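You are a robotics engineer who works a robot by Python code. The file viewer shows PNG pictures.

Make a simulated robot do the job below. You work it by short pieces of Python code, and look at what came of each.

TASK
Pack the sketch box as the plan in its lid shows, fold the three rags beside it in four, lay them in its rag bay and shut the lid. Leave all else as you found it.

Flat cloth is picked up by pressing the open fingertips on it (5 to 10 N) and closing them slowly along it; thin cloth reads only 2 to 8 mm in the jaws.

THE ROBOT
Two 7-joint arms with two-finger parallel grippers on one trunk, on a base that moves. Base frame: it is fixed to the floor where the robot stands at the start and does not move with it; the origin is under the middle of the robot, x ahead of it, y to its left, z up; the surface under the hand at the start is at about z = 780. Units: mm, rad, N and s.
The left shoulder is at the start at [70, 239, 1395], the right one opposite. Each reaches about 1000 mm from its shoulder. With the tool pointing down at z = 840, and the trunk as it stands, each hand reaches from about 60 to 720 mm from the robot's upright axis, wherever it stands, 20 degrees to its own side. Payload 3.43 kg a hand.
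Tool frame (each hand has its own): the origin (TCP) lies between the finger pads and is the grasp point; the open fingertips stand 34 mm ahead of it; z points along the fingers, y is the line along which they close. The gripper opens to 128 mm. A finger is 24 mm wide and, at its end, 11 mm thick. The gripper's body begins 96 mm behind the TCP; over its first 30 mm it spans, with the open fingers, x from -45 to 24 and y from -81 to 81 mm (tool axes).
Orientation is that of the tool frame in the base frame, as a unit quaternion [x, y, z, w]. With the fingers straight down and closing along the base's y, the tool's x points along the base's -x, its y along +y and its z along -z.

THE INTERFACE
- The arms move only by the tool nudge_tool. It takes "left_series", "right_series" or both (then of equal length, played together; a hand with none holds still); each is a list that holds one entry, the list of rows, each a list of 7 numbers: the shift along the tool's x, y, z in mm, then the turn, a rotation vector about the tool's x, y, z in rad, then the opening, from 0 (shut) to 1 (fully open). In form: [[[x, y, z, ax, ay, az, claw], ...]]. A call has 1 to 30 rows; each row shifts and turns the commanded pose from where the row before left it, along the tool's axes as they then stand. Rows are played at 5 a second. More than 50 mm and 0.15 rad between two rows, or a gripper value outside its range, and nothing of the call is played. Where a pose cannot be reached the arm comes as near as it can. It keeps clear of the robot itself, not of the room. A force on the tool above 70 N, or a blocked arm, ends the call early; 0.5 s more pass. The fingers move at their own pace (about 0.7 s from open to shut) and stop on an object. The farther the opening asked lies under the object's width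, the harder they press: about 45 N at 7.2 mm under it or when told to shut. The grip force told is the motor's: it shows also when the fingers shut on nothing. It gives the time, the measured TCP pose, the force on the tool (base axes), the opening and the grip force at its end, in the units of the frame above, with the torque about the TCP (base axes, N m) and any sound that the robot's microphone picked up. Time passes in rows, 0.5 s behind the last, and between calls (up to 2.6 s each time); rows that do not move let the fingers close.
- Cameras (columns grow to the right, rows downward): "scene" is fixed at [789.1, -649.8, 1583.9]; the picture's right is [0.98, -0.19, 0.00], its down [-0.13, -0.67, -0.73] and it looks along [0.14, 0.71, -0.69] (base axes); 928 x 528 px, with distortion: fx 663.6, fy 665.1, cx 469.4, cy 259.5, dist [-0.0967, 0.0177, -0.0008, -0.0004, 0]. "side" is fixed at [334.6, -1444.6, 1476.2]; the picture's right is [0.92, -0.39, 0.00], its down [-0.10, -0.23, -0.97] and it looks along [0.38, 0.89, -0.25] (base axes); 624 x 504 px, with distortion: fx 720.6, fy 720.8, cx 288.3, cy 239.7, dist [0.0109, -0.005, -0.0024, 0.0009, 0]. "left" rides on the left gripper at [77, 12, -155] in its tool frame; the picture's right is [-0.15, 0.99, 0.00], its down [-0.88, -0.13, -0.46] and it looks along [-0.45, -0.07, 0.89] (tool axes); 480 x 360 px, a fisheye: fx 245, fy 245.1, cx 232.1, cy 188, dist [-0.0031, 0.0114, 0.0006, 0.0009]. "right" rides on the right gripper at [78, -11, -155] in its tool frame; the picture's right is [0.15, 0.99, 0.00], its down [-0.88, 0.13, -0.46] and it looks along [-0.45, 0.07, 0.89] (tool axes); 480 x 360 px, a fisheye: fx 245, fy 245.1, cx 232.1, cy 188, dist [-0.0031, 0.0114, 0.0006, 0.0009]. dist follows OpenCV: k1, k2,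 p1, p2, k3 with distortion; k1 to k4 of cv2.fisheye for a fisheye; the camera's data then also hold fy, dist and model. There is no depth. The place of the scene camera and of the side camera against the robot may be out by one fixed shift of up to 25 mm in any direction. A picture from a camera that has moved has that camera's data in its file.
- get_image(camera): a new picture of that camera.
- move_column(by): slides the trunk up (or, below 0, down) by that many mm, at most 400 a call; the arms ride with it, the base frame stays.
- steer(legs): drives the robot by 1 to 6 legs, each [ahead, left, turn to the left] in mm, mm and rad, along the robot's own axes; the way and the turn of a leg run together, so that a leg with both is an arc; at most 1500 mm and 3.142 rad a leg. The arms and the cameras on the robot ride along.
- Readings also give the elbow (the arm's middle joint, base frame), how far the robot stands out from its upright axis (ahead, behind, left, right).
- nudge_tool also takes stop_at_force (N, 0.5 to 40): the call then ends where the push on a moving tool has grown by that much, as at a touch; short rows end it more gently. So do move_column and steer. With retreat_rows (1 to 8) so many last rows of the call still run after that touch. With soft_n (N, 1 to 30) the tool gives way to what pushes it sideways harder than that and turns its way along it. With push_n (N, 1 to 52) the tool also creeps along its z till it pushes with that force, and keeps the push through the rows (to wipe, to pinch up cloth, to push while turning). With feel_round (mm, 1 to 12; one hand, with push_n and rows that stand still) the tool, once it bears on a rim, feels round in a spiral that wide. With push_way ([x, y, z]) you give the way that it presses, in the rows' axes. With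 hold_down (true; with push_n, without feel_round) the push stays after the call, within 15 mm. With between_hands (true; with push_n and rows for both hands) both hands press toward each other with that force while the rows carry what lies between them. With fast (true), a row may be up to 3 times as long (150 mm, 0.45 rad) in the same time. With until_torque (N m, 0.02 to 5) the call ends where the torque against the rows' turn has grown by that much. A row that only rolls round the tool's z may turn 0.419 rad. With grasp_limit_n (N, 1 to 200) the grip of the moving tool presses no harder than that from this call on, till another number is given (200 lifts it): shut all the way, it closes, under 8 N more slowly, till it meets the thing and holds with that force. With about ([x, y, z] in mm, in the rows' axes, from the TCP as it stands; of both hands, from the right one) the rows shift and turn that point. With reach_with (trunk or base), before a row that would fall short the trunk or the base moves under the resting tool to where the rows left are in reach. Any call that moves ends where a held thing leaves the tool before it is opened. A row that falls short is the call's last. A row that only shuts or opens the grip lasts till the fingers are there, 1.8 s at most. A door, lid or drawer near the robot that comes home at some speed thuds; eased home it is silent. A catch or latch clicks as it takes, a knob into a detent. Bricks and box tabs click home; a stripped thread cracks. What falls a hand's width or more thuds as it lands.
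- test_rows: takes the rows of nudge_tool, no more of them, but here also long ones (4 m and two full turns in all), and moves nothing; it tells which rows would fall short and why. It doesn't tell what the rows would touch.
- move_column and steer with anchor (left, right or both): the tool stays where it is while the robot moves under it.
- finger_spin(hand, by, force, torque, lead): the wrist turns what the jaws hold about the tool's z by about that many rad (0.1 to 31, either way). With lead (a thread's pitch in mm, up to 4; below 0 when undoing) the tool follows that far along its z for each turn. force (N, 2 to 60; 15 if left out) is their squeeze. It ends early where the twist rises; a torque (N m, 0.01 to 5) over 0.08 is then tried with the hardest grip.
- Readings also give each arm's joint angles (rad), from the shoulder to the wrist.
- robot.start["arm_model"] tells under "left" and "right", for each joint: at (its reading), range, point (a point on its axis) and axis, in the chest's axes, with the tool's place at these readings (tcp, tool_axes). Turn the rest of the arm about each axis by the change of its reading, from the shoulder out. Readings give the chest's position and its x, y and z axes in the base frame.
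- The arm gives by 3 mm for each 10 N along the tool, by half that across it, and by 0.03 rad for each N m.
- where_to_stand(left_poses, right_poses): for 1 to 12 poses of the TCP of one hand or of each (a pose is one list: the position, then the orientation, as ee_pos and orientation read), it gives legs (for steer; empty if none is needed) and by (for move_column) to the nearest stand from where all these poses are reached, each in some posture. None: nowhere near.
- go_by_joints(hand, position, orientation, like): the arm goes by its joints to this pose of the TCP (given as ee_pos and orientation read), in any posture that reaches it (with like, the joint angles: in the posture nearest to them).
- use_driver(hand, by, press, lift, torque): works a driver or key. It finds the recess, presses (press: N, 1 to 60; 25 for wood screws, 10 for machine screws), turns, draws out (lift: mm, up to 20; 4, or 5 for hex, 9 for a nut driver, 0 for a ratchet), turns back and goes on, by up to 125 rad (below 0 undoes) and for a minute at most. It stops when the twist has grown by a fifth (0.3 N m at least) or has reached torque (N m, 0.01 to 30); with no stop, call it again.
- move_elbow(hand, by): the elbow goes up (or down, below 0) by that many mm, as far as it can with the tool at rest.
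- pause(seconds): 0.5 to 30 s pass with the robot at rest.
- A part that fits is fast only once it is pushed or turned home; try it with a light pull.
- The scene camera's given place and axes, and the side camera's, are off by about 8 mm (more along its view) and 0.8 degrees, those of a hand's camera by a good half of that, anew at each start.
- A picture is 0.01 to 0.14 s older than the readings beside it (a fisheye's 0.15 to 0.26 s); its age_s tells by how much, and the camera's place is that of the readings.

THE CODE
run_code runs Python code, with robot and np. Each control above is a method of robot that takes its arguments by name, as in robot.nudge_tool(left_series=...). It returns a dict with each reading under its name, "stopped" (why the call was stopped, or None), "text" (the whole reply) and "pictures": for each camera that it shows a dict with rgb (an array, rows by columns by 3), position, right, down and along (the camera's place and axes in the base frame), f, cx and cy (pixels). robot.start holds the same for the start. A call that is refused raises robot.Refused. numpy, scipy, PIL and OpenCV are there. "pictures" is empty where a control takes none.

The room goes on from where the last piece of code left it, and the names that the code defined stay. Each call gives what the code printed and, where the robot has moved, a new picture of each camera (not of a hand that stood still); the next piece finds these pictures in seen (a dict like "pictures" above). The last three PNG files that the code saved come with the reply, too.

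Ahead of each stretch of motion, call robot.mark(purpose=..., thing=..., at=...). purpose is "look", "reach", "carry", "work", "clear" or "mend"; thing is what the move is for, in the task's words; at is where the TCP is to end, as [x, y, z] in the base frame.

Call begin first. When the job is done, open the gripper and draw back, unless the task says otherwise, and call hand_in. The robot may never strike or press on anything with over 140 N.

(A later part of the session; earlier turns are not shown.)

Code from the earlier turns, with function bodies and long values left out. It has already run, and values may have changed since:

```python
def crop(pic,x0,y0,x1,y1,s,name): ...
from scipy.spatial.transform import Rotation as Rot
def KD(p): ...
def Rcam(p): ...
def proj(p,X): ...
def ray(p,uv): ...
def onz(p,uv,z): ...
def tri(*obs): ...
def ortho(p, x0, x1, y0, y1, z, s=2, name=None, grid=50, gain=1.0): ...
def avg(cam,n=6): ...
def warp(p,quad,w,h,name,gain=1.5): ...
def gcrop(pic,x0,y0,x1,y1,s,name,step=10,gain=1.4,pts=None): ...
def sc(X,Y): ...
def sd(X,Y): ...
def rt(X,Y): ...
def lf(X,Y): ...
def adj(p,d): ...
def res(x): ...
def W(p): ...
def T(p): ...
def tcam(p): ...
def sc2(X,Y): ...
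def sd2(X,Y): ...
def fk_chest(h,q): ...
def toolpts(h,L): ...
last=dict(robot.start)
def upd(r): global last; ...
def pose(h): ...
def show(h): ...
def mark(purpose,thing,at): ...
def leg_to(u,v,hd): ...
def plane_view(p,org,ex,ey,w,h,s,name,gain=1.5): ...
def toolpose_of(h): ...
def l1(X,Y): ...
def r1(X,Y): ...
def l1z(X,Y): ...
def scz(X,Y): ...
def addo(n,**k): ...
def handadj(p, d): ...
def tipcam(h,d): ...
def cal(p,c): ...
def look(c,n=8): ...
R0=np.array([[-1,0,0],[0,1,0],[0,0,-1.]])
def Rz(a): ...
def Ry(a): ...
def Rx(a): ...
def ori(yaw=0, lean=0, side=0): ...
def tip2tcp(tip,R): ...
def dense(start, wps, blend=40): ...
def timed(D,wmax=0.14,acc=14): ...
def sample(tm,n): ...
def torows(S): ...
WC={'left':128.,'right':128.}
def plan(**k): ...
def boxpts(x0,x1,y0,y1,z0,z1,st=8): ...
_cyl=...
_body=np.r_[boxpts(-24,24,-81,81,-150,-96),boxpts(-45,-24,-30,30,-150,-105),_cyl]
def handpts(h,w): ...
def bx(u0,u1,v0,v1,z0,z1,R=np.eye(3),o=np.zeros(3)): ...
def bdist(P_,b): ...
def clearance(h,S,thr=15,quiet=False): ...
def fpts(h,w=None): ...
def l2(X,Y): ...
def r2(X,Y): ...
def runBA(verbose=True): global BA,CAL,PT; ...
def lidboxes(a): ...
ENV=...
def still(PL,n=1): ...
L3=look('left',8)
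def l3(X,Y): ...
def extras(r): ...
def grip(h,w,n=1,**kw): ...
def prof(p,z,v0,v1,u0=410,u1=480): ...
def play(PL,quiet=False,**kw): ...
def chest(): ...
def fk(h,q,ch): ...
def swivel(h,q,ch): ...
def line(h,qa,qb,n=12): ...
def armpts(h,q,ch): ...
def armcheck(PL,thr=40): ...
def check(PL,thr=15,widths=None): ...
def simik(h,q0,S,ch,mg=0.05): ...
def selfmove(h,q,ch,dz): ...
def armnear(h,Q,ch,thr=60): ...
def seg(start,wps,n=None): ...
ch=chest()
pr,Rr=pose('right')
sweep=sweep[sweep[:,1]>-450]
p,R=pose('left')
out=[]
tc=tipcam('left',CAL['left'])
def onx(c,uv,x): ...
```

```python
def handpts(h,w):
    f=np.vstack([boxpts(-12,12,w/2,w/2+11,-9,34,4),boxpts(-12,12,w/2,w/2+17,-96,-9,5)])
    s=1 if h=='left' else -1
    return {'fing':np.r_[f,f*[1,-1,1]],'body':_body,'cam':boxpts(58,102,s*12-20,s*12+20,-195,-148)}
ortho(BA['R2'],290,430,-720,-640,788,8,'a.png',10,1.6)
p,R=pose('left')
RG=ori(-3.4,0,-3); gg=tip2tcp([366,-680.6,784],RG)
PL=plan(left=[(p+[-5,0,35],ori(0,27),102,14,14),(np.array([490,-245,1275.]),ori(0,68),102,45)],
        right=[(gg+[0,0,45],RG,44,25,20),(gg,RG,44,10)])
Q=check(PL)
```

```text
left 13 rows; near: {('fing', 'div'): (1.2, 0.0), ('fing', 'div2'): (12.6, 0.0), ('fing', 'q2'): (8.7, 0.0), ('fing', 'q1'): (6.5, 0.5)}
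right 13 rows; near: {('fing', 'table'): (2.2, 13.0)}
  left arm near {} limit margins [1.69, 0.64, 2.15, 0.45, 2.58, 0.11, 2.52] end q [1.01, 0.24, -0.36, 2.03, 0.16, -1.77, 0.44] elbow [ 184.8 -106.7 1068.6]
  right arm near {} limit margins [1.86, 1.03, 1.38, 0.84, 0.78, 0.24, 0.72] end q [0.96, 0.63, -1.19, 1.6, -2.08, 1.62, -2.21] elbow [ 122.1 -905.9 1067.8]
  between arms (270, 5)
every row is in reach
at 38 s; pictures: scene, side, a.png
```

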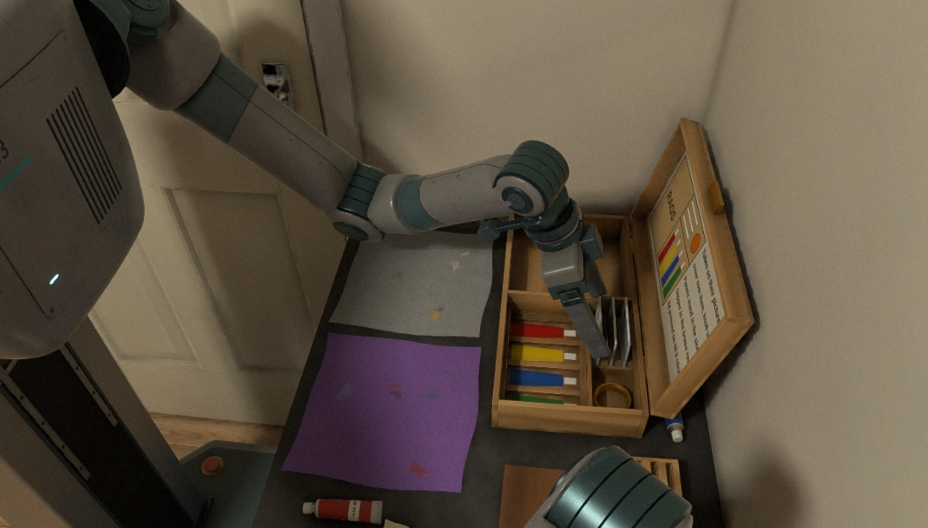

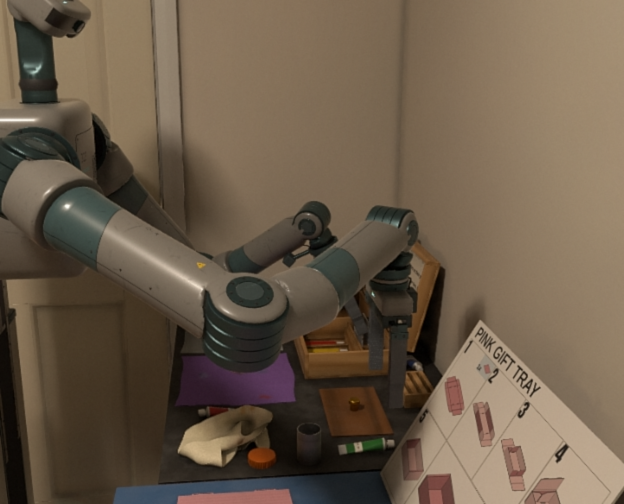

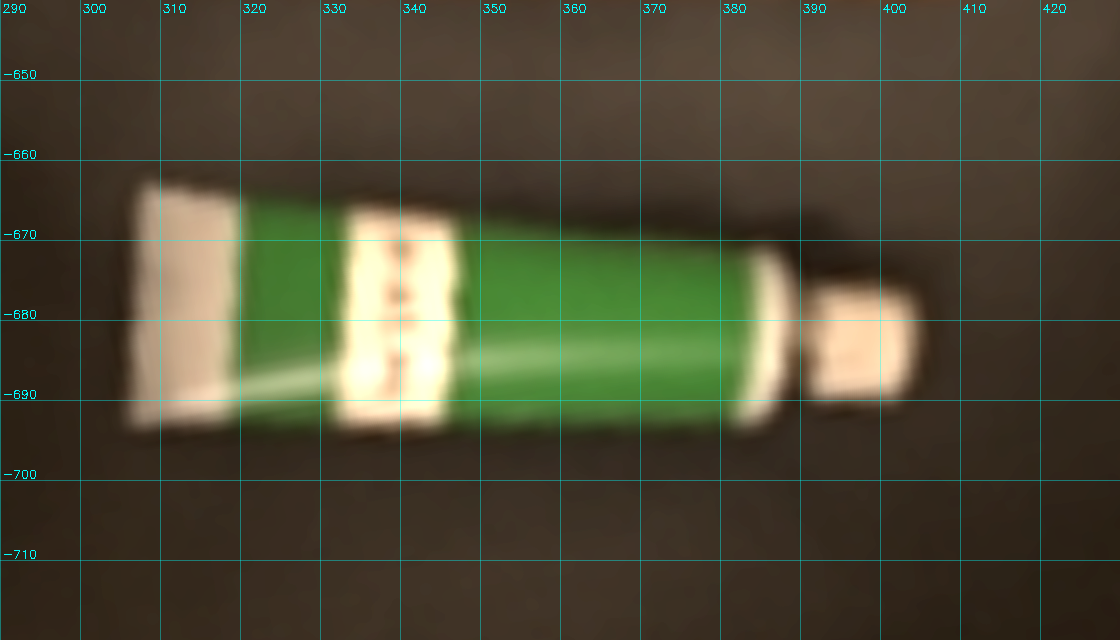

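```python
mark('reach','green tube',gg)
r=play(still(PL,1))
R3=look('right',8)
p,R=pose('right')
gcrop(R3,150,40,320,230,6,'a.png',20,1.8,pts=proj(R3,fpts('right')))
ortho(R3,290,430,-720,-640,788,8,'b.png',10,1.6)
```

```text
err [ 0.1  1.6 -0.1] [-0.1 -0.1  0.1] left tcp [ 490.1 -243.4 1274.9] z [0.928, 0.001, -0.373] y [-0.002, 1.0, -0.002] w 102.0 gf 0.0 F [ 1.1  0.  -2.9] elbow [ 184.4 -105.6 1067. ] q [1.01, 0.24, -0.36, 2.04, 0.16, -1.77, 0.44]
  err [-0.1  0.1  0.1] [ 0.2  0.  -0.1] right tcp [ 365.9 -678.7  818.1] z [-0.0, -0.048, -0.999] y [0.061, 0.997, -0.048] w 46.0 gf 0.2 F [-0.2  0.1 -0.1] elbow [ 124.2 -907.2 1071. ] q [0.97, 0.64, -1.2, 1.6, -2.08, 1.61, -2.2]
at 41 s; pictures: scene, right, left, side, a.png, b.png
```

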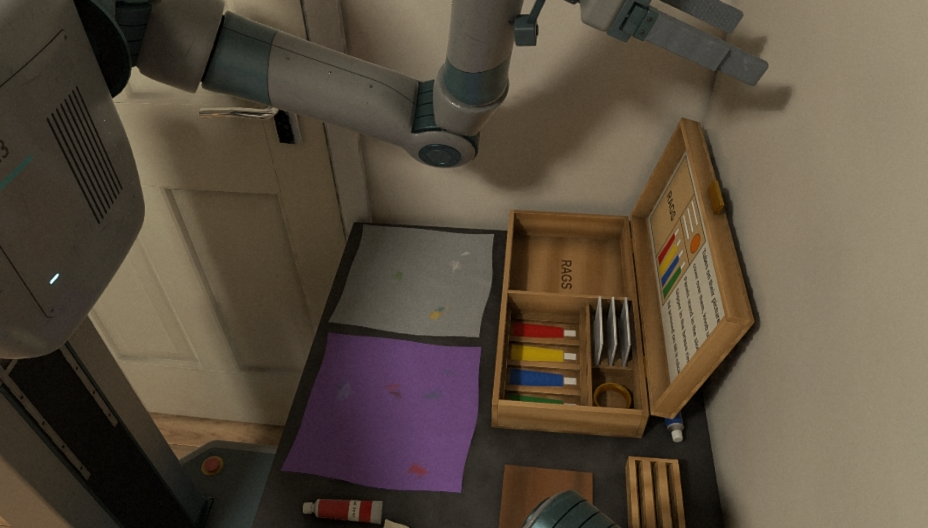

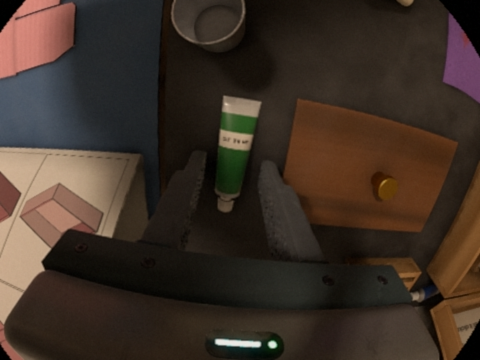

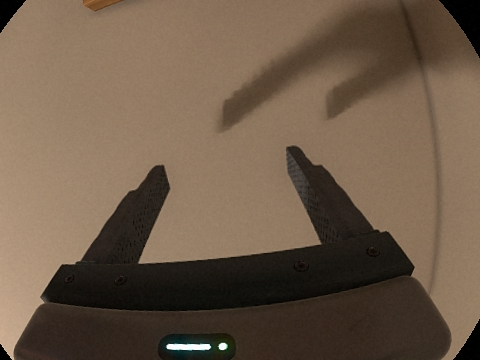

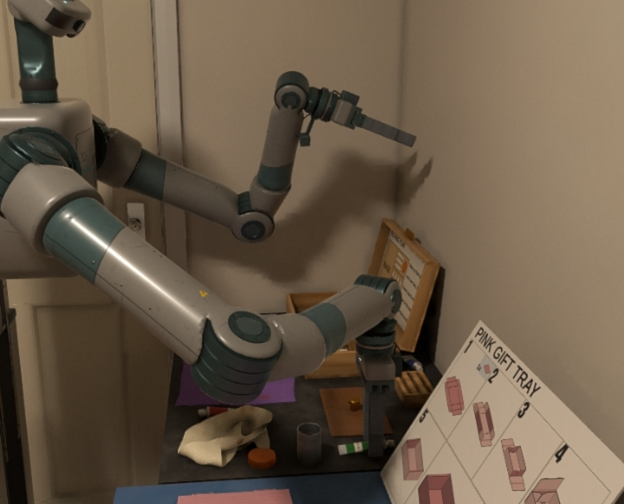

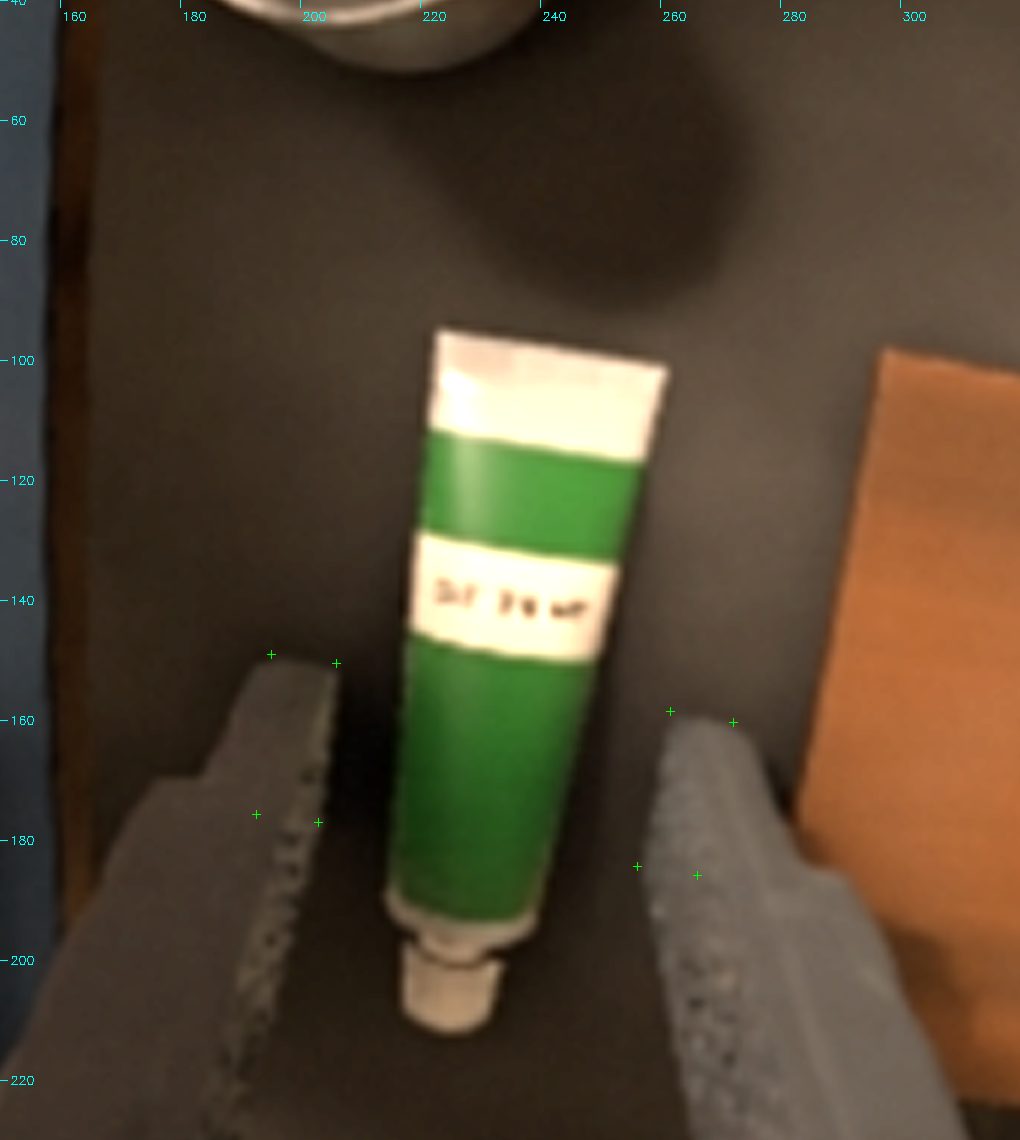

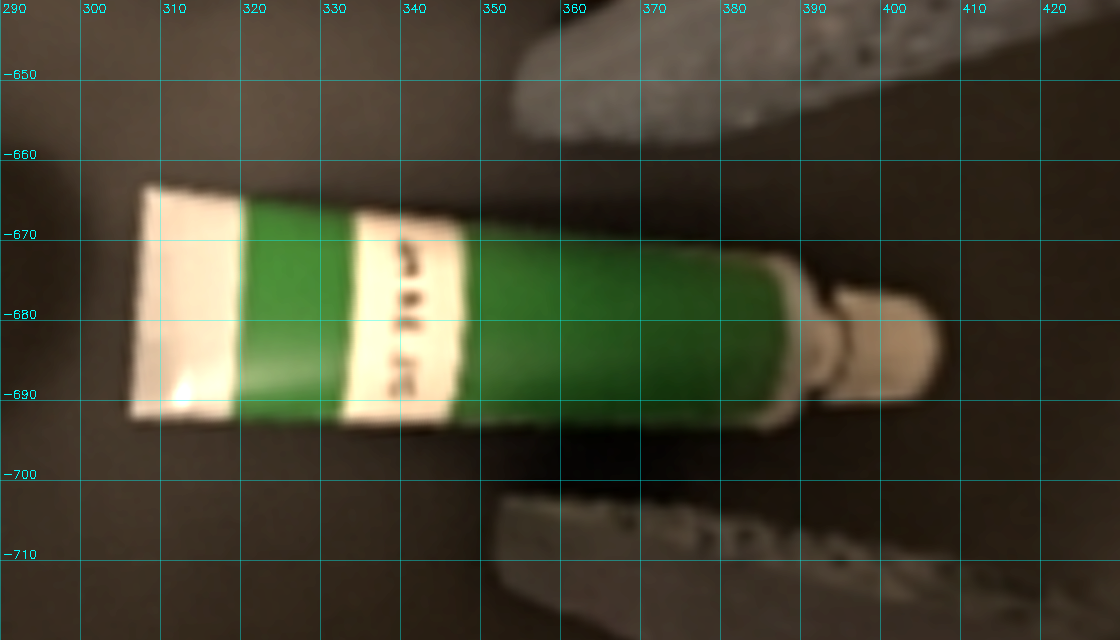

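```python
grip('right',0,grasp_limit_n=14)
pg,Rg=pose('right')
RL=ori(0.15,0,-3); gl=tip2tcp([359.5,-357.6,793],RL)
PL=plan(right=[(pg+[0,0,85],RG,0,25,40),(gl+[0,0,72],RL,0,40,20),(gl+[0,0,14],RL,0,12)])
Q=check(PL,widths=25)
if last['right_gripper_width']>18:
    mark('carry','green tube',gl)
    r=play(still(PL,1))
    R3=look('right',8)
    ortho(R3,280,430,-400,-290,790,8,'b.png',10,2)
```

```text
right tcp [ 365.7 -678.5  819. ] z [-0.006, -0.053, -0.999] y [0.061, 0.997, -0.053] w 23.4 gf 12.9 F [ 0.1  0.4 -0.1] elbow [ 124.8 -906.  1071. ] q [0.98, 0.64, -1.2, 1.6, -2.07, 1.61, -2.2]
right 16 rows; near: {('fing', 'table'): (3.8, 0.0), ('fing', 'boxR'): (4.9, 13.5)}
  right arm near {} limit margins [1.83, 0.4, 1.25, 0.82, 0.72, 0.2, 0.8] end q [1.09, -0.0, -1.31, 1.25, -2.14, 1.69, -1.97] elbow [ 198.6 -643.5 1072.8]
  between arms (88, 12)
every row is in reach
  err [-1.1  0.8  0.8] [-0.1 -0.1  0.2] right tcp [ 358.4 -355.   841.8] z [0.002, -0.054, -0.999] y [-0.005, 0.999, -0.054] w 23.4 gf 12.4 F [-0.1 -0.  -0.2] elbow [ 210.7 -649.7 1095. ] q [1.15, 0.01, -1.42, 1.26, -2.04, 1.62, -1.92]
at 47 s; pictures: scene, right, side, b.png
```

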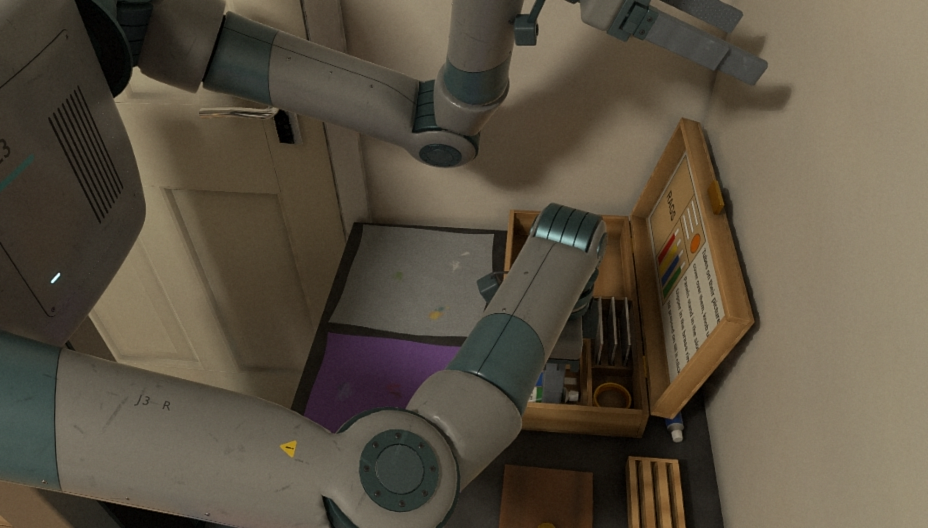

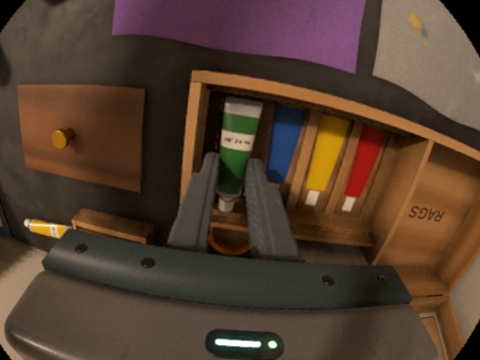

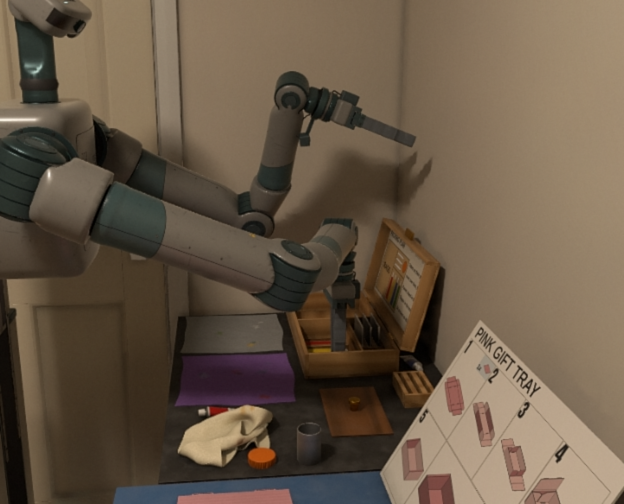

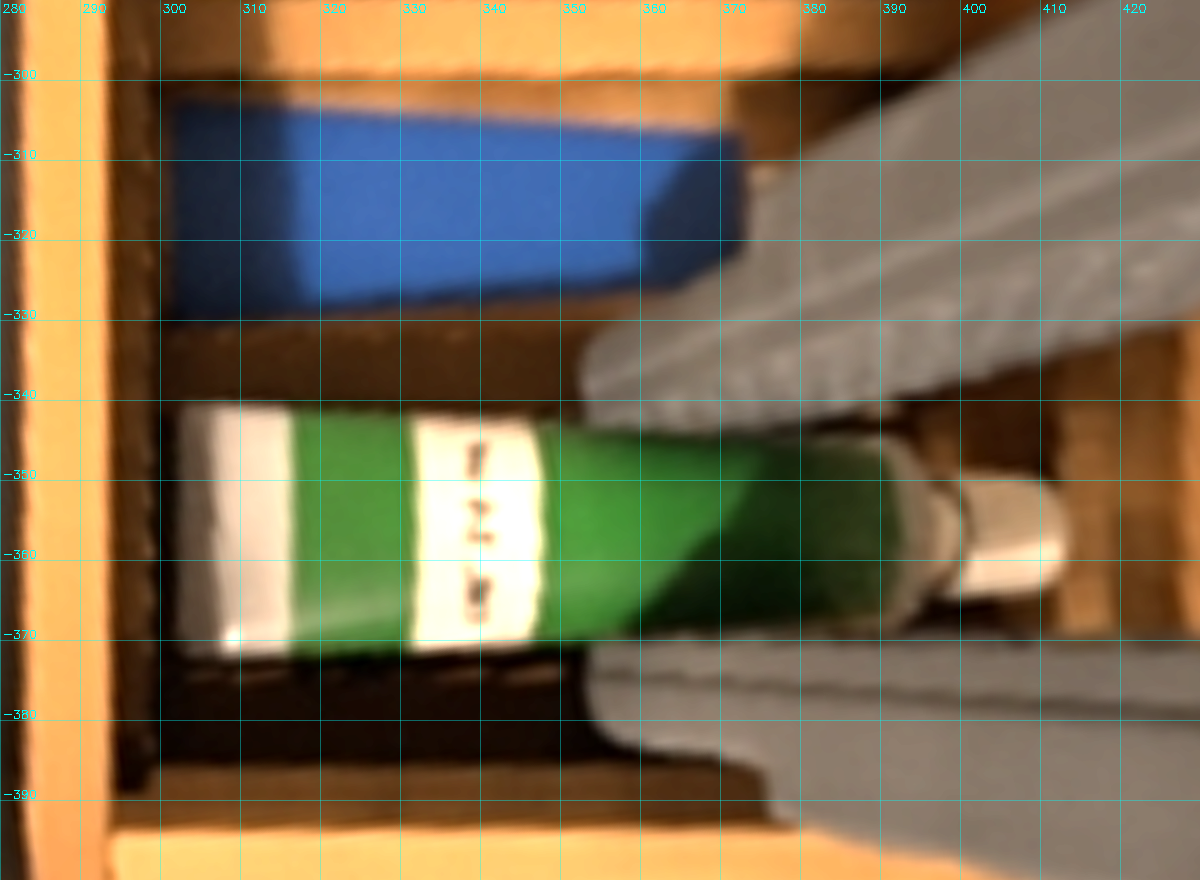

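```python
PL=plan(right=[(gl+[0.3,-0.3,-3.5],RL,0,4)])
r=play(PL,stop_at_force=3)
mark('clear','green tube',pose('right')[0])
grip('right',30)
```

```text
STOP: stopped in row 5 (right hand): the force on the tool changed by as much as was asked; the commanded pose now lies on the row's line, as far along as the tool got ["stopped in row 5 (right hand): the force on the tool changed by as much as was asked; the commanded pose now lies on the row's line, as far along as the tool got"]
  err [0.2 0.5 3.6] [ 0.  -0.1  0.2] right tcp [ 360.  -355.6  827.1] z [0.002, -0.052, -0.999] y [-0.006, 0.999, -0.052] w 23.4 gf 11.5 F [-0.5  1.2  1.3] elbow [ 206. -648. 1085.] q [1.13, 0.01, -1.42, 1.24, -2.06, 1.6, -1.94]
right tcp [ 360.2 -355.9  827.4] z [0.002, -0.052, -0.999] y [-0.006, 0.999, -0.052] w 30.4 gf 0.3 F [0.2 1.  1.7] elbow [ 206. -648. 1085.] q [1.13, 0.01, -1.42, 1.24, -2.06, 1.6, -1.95]
at 50 s; pictures: scene, right, side
```

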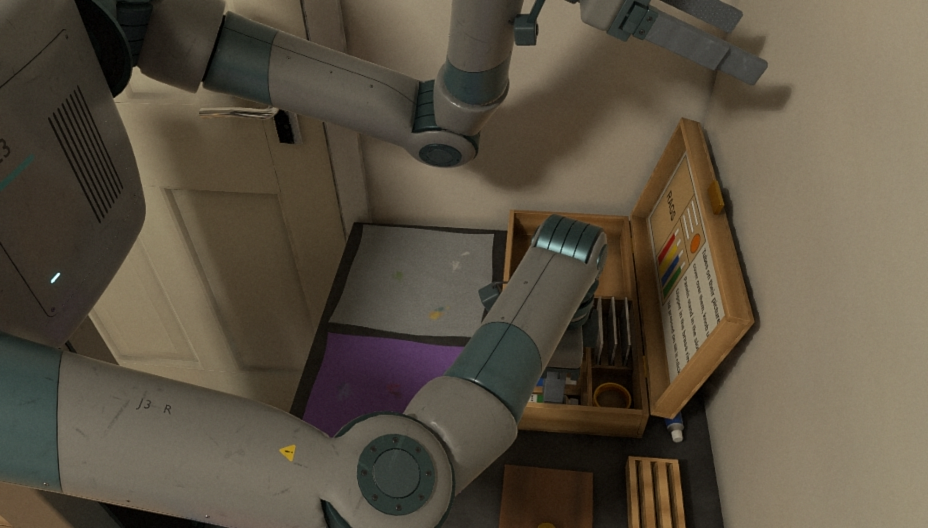

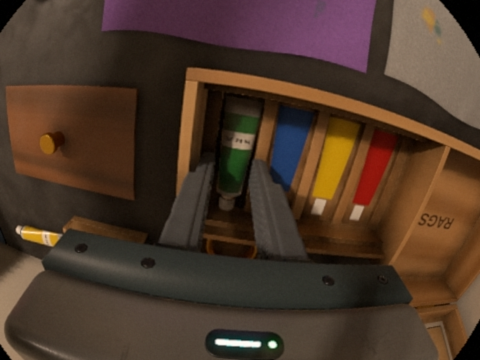

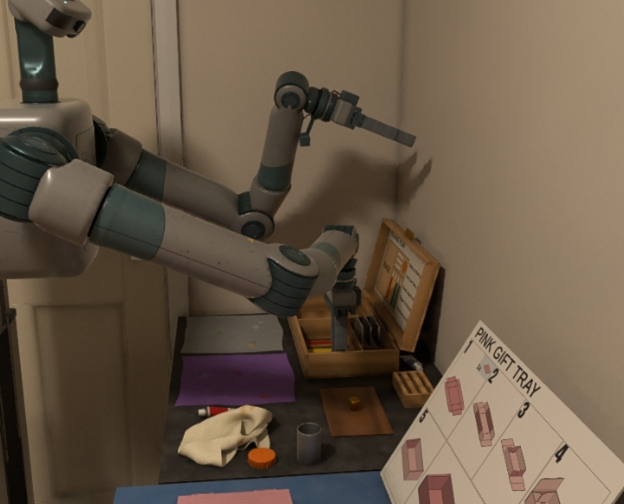

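```python
tcr=tipcam('right',CAL['right'])
gcrop(R3,20,210,440,330,3.5,'a.png',20,3.0,proj(tcr,[[24,y,z] for y in(-81,-75,-70,70,75,81) for z in(-96,-108,-120)]))
print(onx(tcr,[(70,230),(47,250),(35,260),(38,270),(402,264),(406,280),(412,298)],24))
p,R=pose('right')
RY=ori(-92,10,0); gy=tip2tcp([508.6,-631,785.6],RY)
PL=plan(right=[(p+[0,3,60],R,32,14,20),(gy+[-75,150,80],ori(-45,8,0),36,40,60),(gy+[-12,0,50],RY,36,25,20),(gy,RY,36,10)])
Q=check(PL)
```

```text
[[  24.   -59.4  -98.6]
 [  24.   -61.7 -110.4]
 [  24.   -63.1 -115.8]
 [  24.   -59.5 -119. ]
 [  24.    67.6  -97.2]
 [  24.    63.7 -106.3]
 [  24.    60.9 -115.3]]
right 21 rows; near: {('fing', 'table'): (0.5, 21.0), ('fing', 'boxR'): (2.3, 0.0), ('fing', 'floor'): (6.6, 0.0), ('body', 'wallB'): (6.4, 21.0)}
  right arm near {} limit margins [1.78, 0.41, 1.15, 1.07, 0.61, 0.32, 1.06] end q [1.01, 0.39, -1.07, 1.17, -2.25, 1.45, -0.88] elbow [ 170.8 -811.8 1063.9]
  between arms (94, 4)
every row is in reach
at 50 s; pictures: scene, side, a.png
```

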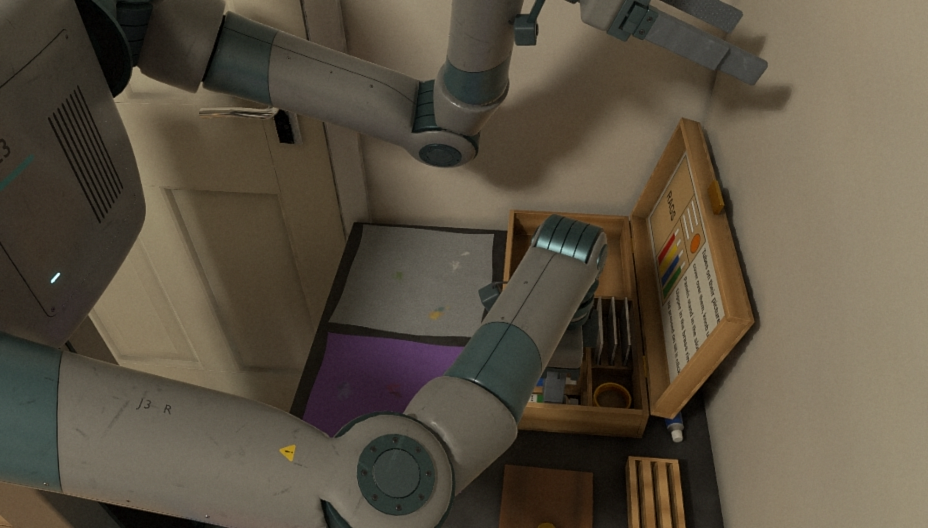

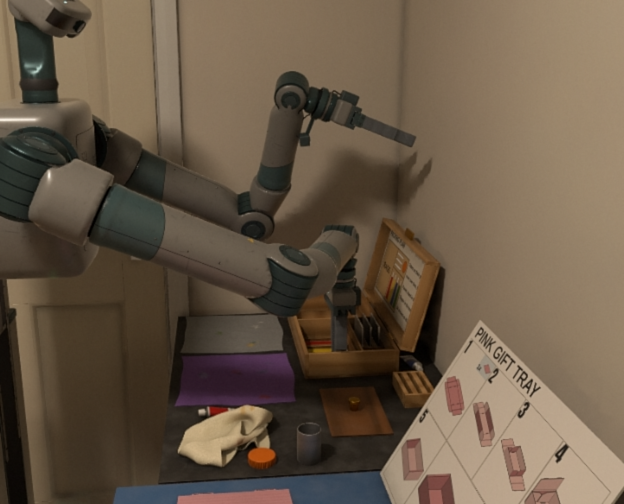

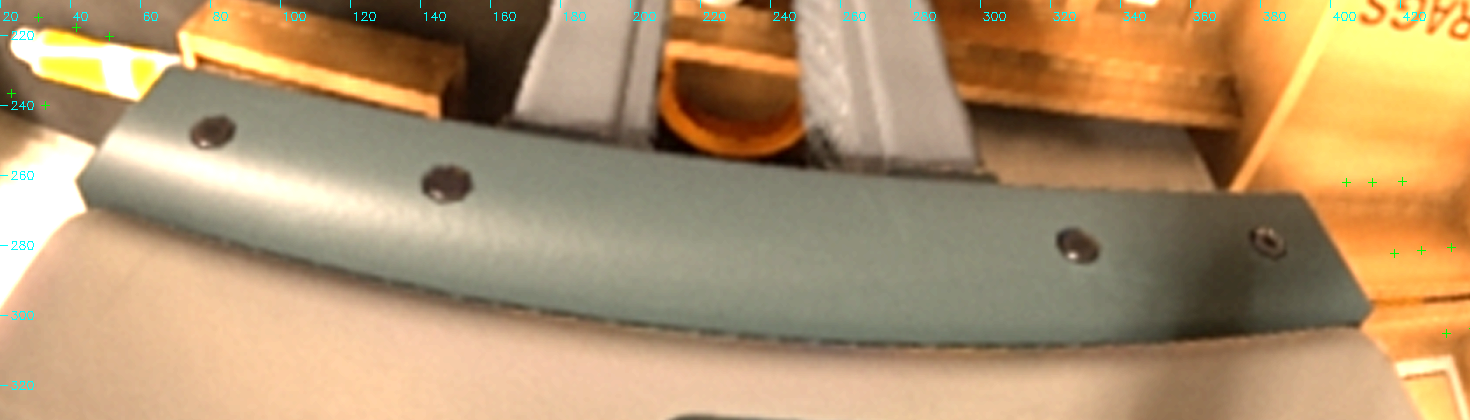

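```python
_body=np.r_[boxpts(-24,24,-67,67,-150,-96),boxpts(-45,-24,-30,30,-150,-105),_cyl]
RY=ori(-92,7,0); gy=tip2tcp([508.6,-630,785],RY)
PL=plan(right=[(p+[0,3,60],R,32,14,20),(gy+[-75,150,80],ori(-50,6,0),36,40,60),(gy+[-8,0,45],RY,38,25,20),(gy,RY,38,10)])
clearance('right',PL['right'])
mark('reach','yellow tube',gy)
r=play(still(PL,1))
R3=look('right',8); SC=look('scene',8)
ortho(R3,460,560,-690,-550,788,7,'b.png',10,2)
gcrop(SC,490,290,700,460,5,'a.png',10)
```

```text
right 21 rows; near: {('fing', 'table'): (1.3, 21.0), ('fing', 'boxR'): (2.3, 0.0), ('fing', 'floor'): (6.6, 0.0), ('body', 'wallB'): (13.0, 21.0)}
  err [-1.3 -0.5 -0.3] [ 0.3 -0.  -0.3] right tcp [ 503.1 -630.5  818.4] z [0.122, 0.004, -0.993] y [0.992, -0.041, 0.122] w 36.5 gf 0.1 F [ 0.2 -0.3  0.3] elbow [ 179.9 -805.5 1073. ] q [1.05, 0.37, -1.1, 1.11, -2.19, 1.47, -0.9]
at 55 s; pictures: scene, right, side, b.png, a.png
```

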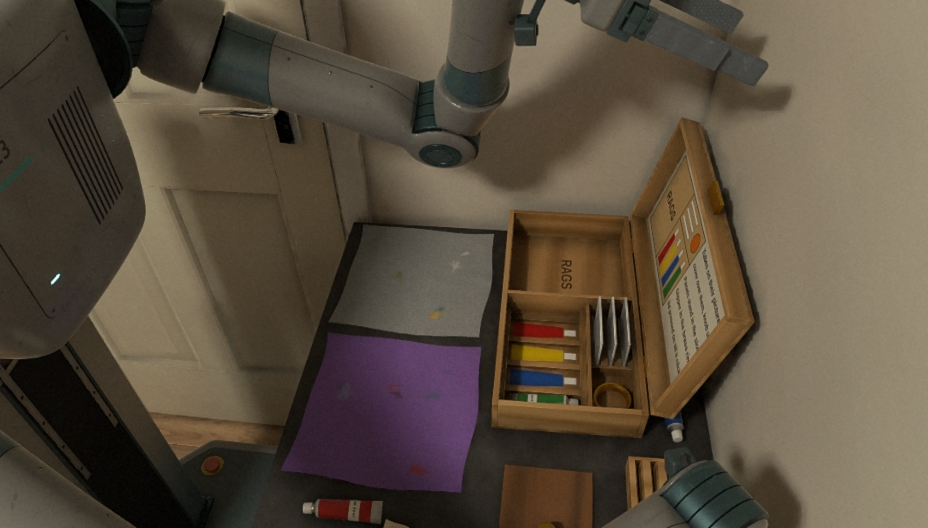

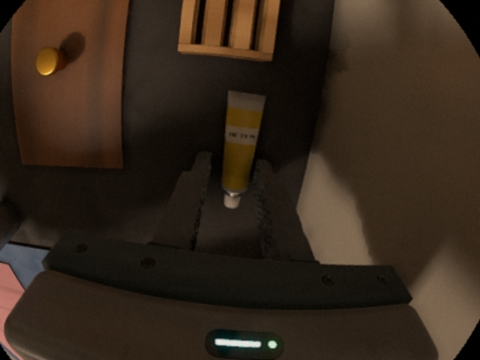

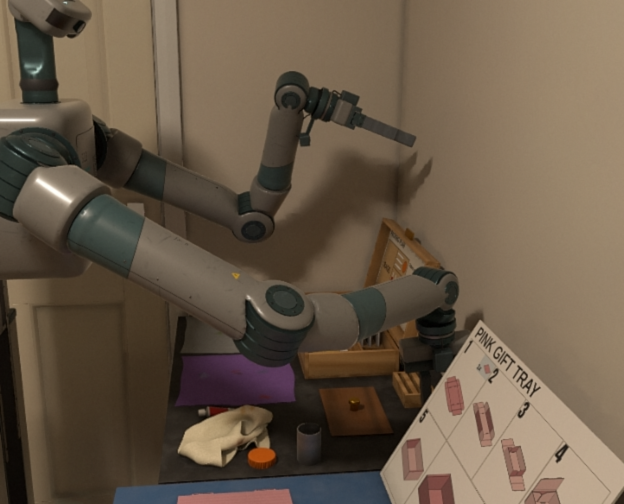

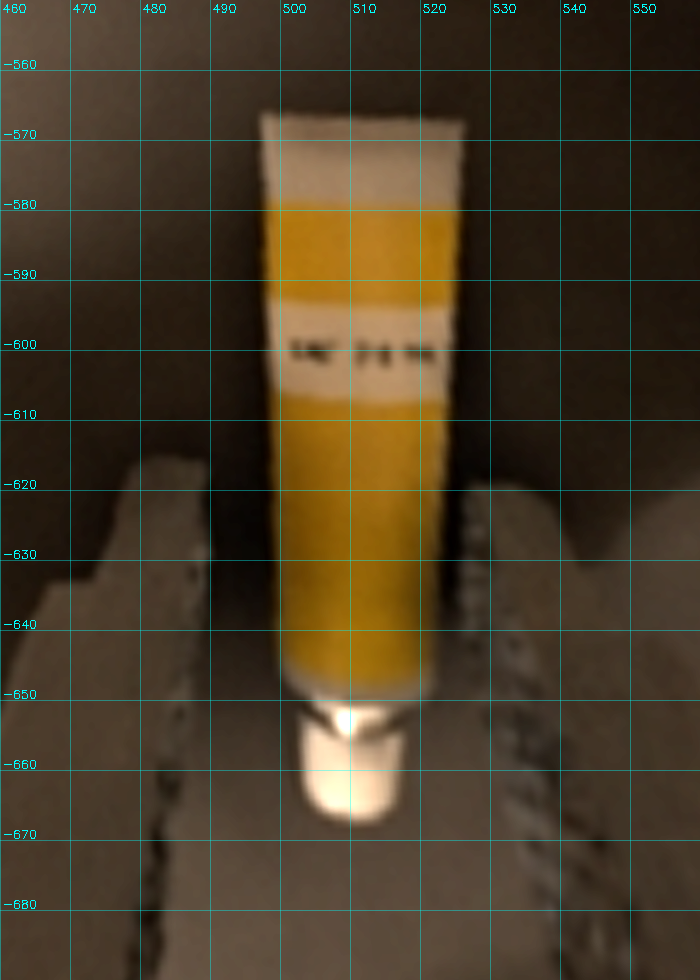

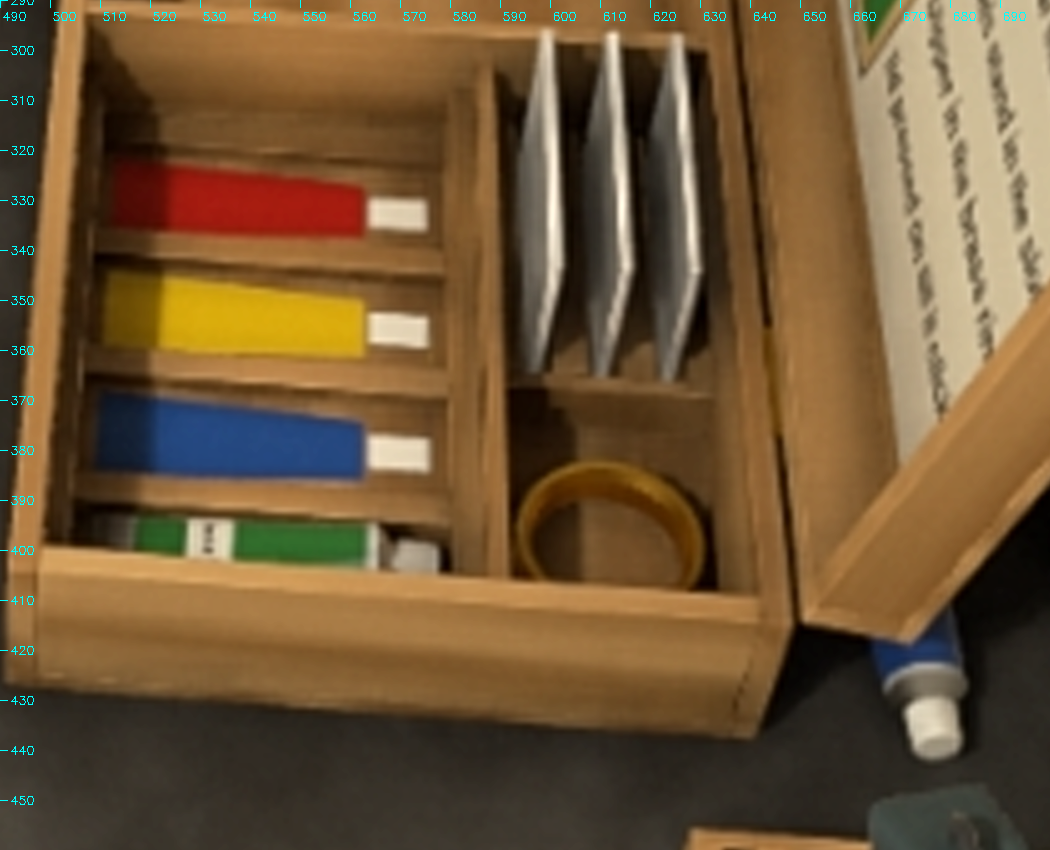

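```python
p,R=pose('right')
r=upd(robot.nudge_tool(right_series=[[[float(v) for v in R.T@[3,0,0]]+[0,0,0,30/128],[0,0,0,0,0,0,0]]])); WC['right']=0
r=grip('right',0)
pg,Rg=pose('right')
RL=ori(0.15,0,4); gl=tip2tcp([364,-270.2,794],RL)
PL=plan(right=[(pg+[-10,0,70],RY,0,22,30),(np.array([420,-480,905.]),ori(-45,3,3),0,40,60),(gl+[0,-12,72],RL,0,40,20),(gl+[0,0,40],RL,0,14,10),(gl+[0,0,12],RL,0,12)])
Q=check(PL,widths=25)
if last['right_gripper_width']>18:
    mark('carry','yellow tube',gl)
    r=play(still(PL,1))
    R3=look('right',8)
    ortho(R3,280,430,-330,-220,790,8,'b.png',10,2)
```

```text
right tcp [ 506.4 -630.7  818.4] z [0.123, 0.003, -0.992] y [0.992, -0.041, 0.123] w 22.8 gf 12.1 F [-1.  -0.1 -0.7] elbow [ 181.2 -803.  1074. ] q [1.05, 0.37, -1.1, 1.09, -2.19, 1.46, -0.91]
right 20 rows; near: {('fing', 'table'): (1.7, 0.0), ('body', 'wallB'): (11.0, 0.0)}
  right arm near {} limit margins [1.76, 0.27, 1.18, 1.04, 0.67, 0.35, 1.03] end q [1.14, -0.13, -1.39, 1.08, -2.03, 1.5, -1.97] elbow [ 201.2 -588.  1095.2]
  between arms (66, 15)
every row is in reach
  err [-1.1 -0.5 -0.6] [-0.  -0.2  0. ] right tcp [ 362.9 -273.   839.3] z [0.004, 0.069, -0.998] y [-0.004, 0.998, 0.069] w 22.8 gf 12.3 F [0.4 0.2 0.4] elbow [ 199.8 -590.3 1091. ] q [1.13, -0.13, -1.37, 1.09, -2.05, 1.51, -1.97]
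at 62 s; pictures: scene, right, side, b.png
```

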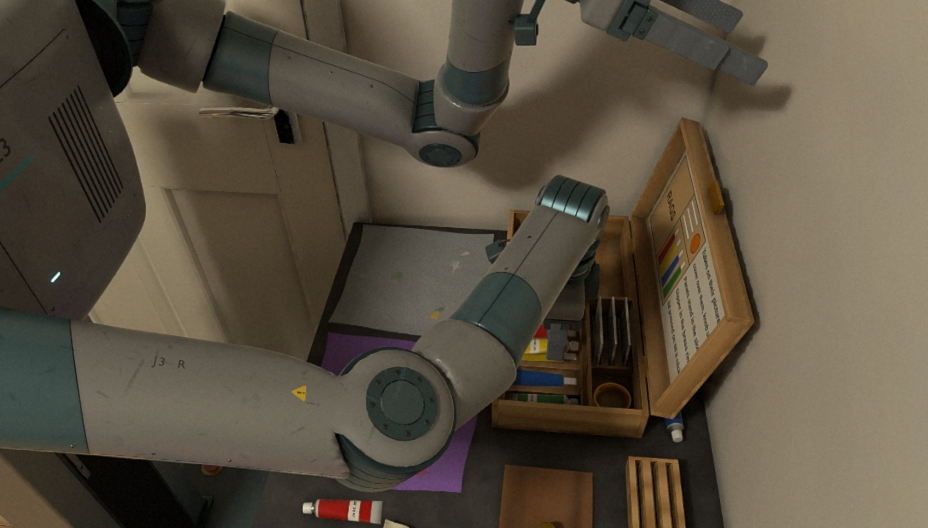

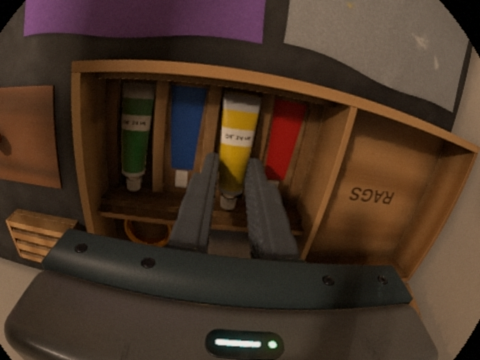

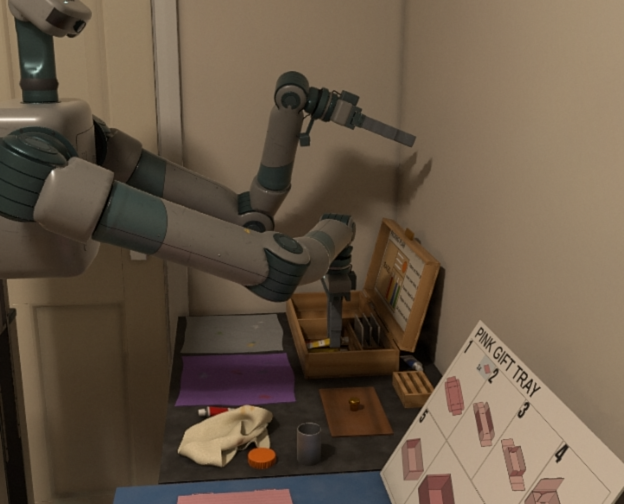

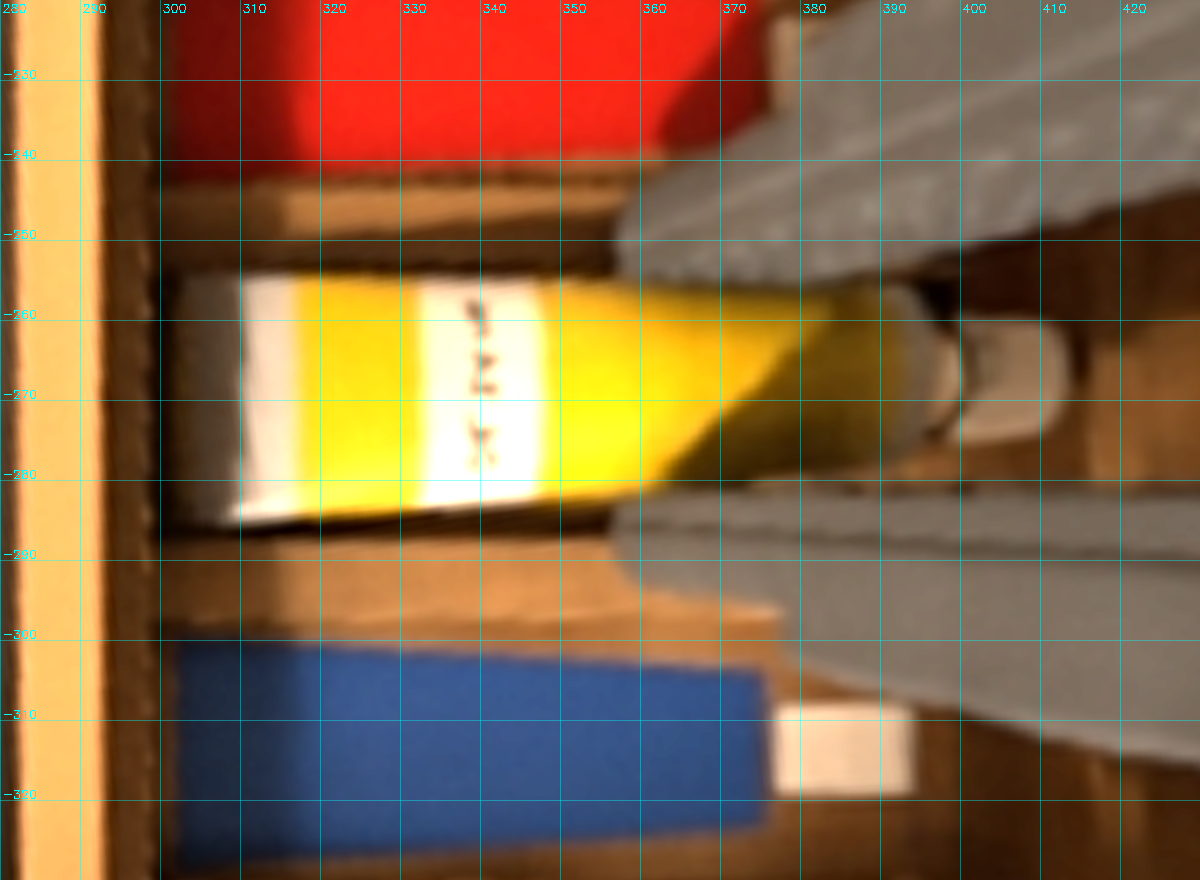

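```python
PL=plan(right=[(gl+[0.3,-0.5,-2],RL,0,4)])
r=play(PL,stop_at_force=3)
mark('clear','yellow tube',pose('right')[0])
grip('right',31)
cap=np.array([527.3,-400,793.]); ax=np.array([-0.07,1,-0.12]); ax/=np.linalg.norm(ax)
best=[]
for beta in (45,52,60):
  for yw in (-4,-8,-12):
    for roll in (4,10):
      Rk=Rz(yw)@Ry(-roll)@Rx(beta)@Rz(-90)@R0
      for s in (30,36,42,48):
        for xo in (-8,-3,2):
          # tube axis point s mm from the cap end lies on the fingertips' end edge, xo off the middle
          tip=cap+ax*s-Rk[:,0]*xo; g=tip2tcp(tip,Rk)
          d={}
          for part,L_ in handpts('right',36).items():
              P_=L_@Rk.T+g
              for n in('table','wallB','lidtop','lidB','lidR','rack','boxB','boxR','card'): d[n]=min(d.get(n,99),bdist(P_,ENV[n]))
          m=min(d['table']+5,d['wallB']-2,*[v for k,v in d.items() if k not in('table','wallB')])
          best.append((round(m,1),s,beta,yw,roll,xo,{k:round(v,1) for k,v in d.items() if v<15}))
for s in (30,36,42,48):
    for b in sorted([b for b in best if b[1]==s],key=lambda b:-b[0])[:3]: print(str(b).replace('np.float64',''))
```

```text
STOP: stopped in row 4 (right hand): the force on the tool changed by as much as was asked; the commanded pose now lies on the row's line, as far along as the tool got ["stopped in row 4 (right hand): the force on the tool changed by as much as was asked; the commanded pose now lies on the row's line, as far along as the tool got"]
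  err [-0.5  0.5  1.5] [-0.2  0.4  0.1] right tcp [ 363.8 -272.5  827.4] z [-0.008, 0.066, -0.998] y [-0.003, 0.998, 0.066] w 22.8 gf 11.8 F [-0.2  0.7  1.6] elbow [ 197.1 -584.8 1088. ] q [1.12, -0.14, -1.38, 1.04, -2.05, 1.49, -2.0]
right tcp [ 363.6 -272.4  827.7] z [0.002, 0.067, -0.998] y [-0.004, 0.998, 0.067] w 30.8 gf 0.0 F [-0.4  1.3  1.3] elbow [ 197.4 -585.8 1088. ] q [1.12, -0.14, -1.38, 1.05, -2.06, 1.49, -1.99]
((0.5), 30, 60, -12, 4, -3, {'table': (-0.4), 'wallB': (9.0), 'lidtop': (10.8), 'lidB': (9.1), 'lidR': (9.1), 'rack': (10.9), 'boxB': (0.5), 'boxR': (0.5)})
((0.3), 30, 60, -12, 4, 2, {'table': (-4.7), 'wallB': (9.3), 'lidtop': (14.8), 'lidB': (14.0), 'lidR': (14.0), 'rack': (6.0), 'boxB': (0.3), 'boxR': (0.3)})
((0.2), 30, 52, -12, 4, -3, {'table': (0.3), 'wallB': (7.2), 'lidtop': (7.7), 'lidB': (2.8), 'lidR': (2.8), 'boxB': (0.2), 'boxR': (0.2)})
((-0.1), 36, 60, -8, 4, -8, {'table': (3.2), 'wallB': (1.9), 'lidtop': (6.9), 'lidB': (3.3), 'lidR': (3.3), 'boxB': (0.8), 'boxR': (0.8)})
((-0.1), 36, 60, -8, 4, -3, {'table': (-1.1), 'wallB': (1.9), 'lidtop': (9.2), 'lidB': (7.7), 'lidR': (7.7), 'rack': (12.2), 'boxB': (0.9), 'boxR': (0.9)})
((-0.4), 36, 60, -8, 4, 2, {'table': (-5.4), 'wallB': (2.0), 'lidtop': (13.0), 'lidB': (12.3), 'lidR': (12.3), 'rack': (7.3), 'boxB': (1.6), 'boxR': (1.6)})
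((-0.3), 42, 60, -8, 4, -3, {'table': (-1.8), 'wallB': (2.3), 'lidtop': (9.0), 'lidB': (5.6), 'lidR': (5.6), 'rack': (12.0), 'boxB': (-0.3), 'boxR': (-0.3)})
((-0.8), 42, 52, -8, 4, 2, {'table': (-5.0), 'wallB': (1.5), 'lidtop': (8.3), 'lidB': (2.3), 'lidR': (2.3), 'boxB': (-0.8), 'boxR': (-0.8)})
((-0.8), 42, 60, -8, 4, -8, {'table': (2.5), 'wallB': (2.3), 'lidtop': (7.5), 'lidB': (1.6), 'lidR': (1.6), 'boxB': (-0.8), 'boxR': (-0.8)})
((-1.5), 48, 60, -8, 4, -3, {'table': (-2.5), 'wallB': (2.7), 'lidtop': (9.5), 'lidB': (3.4), 'lidR': (3.4), 'rack': (11.2), 'boxB': (-1.5), 'boxR': (-1.5)})
((-1.7), 48, 60, -8, 4, -8, {'table': (1.8), 'wallB': (2.7), 'lidtop': (8.2), 'lidB': (-0.1), 'lidR': (-0.1), 'boxB': (-1.7), 'boxR': (-1.7)})
((-1.8), 48, 60, -8, 4, 2, {'table': (-6.8), 'wallB': (2.8), 'lidtop': (11.4), 'lidB': (8.2), 'lidR': (8.2), 'rack': (6.9), 'boxB': (-1.6), 'boxR': (-1.6)})
at 64 s; pictures: scene, right, side
```

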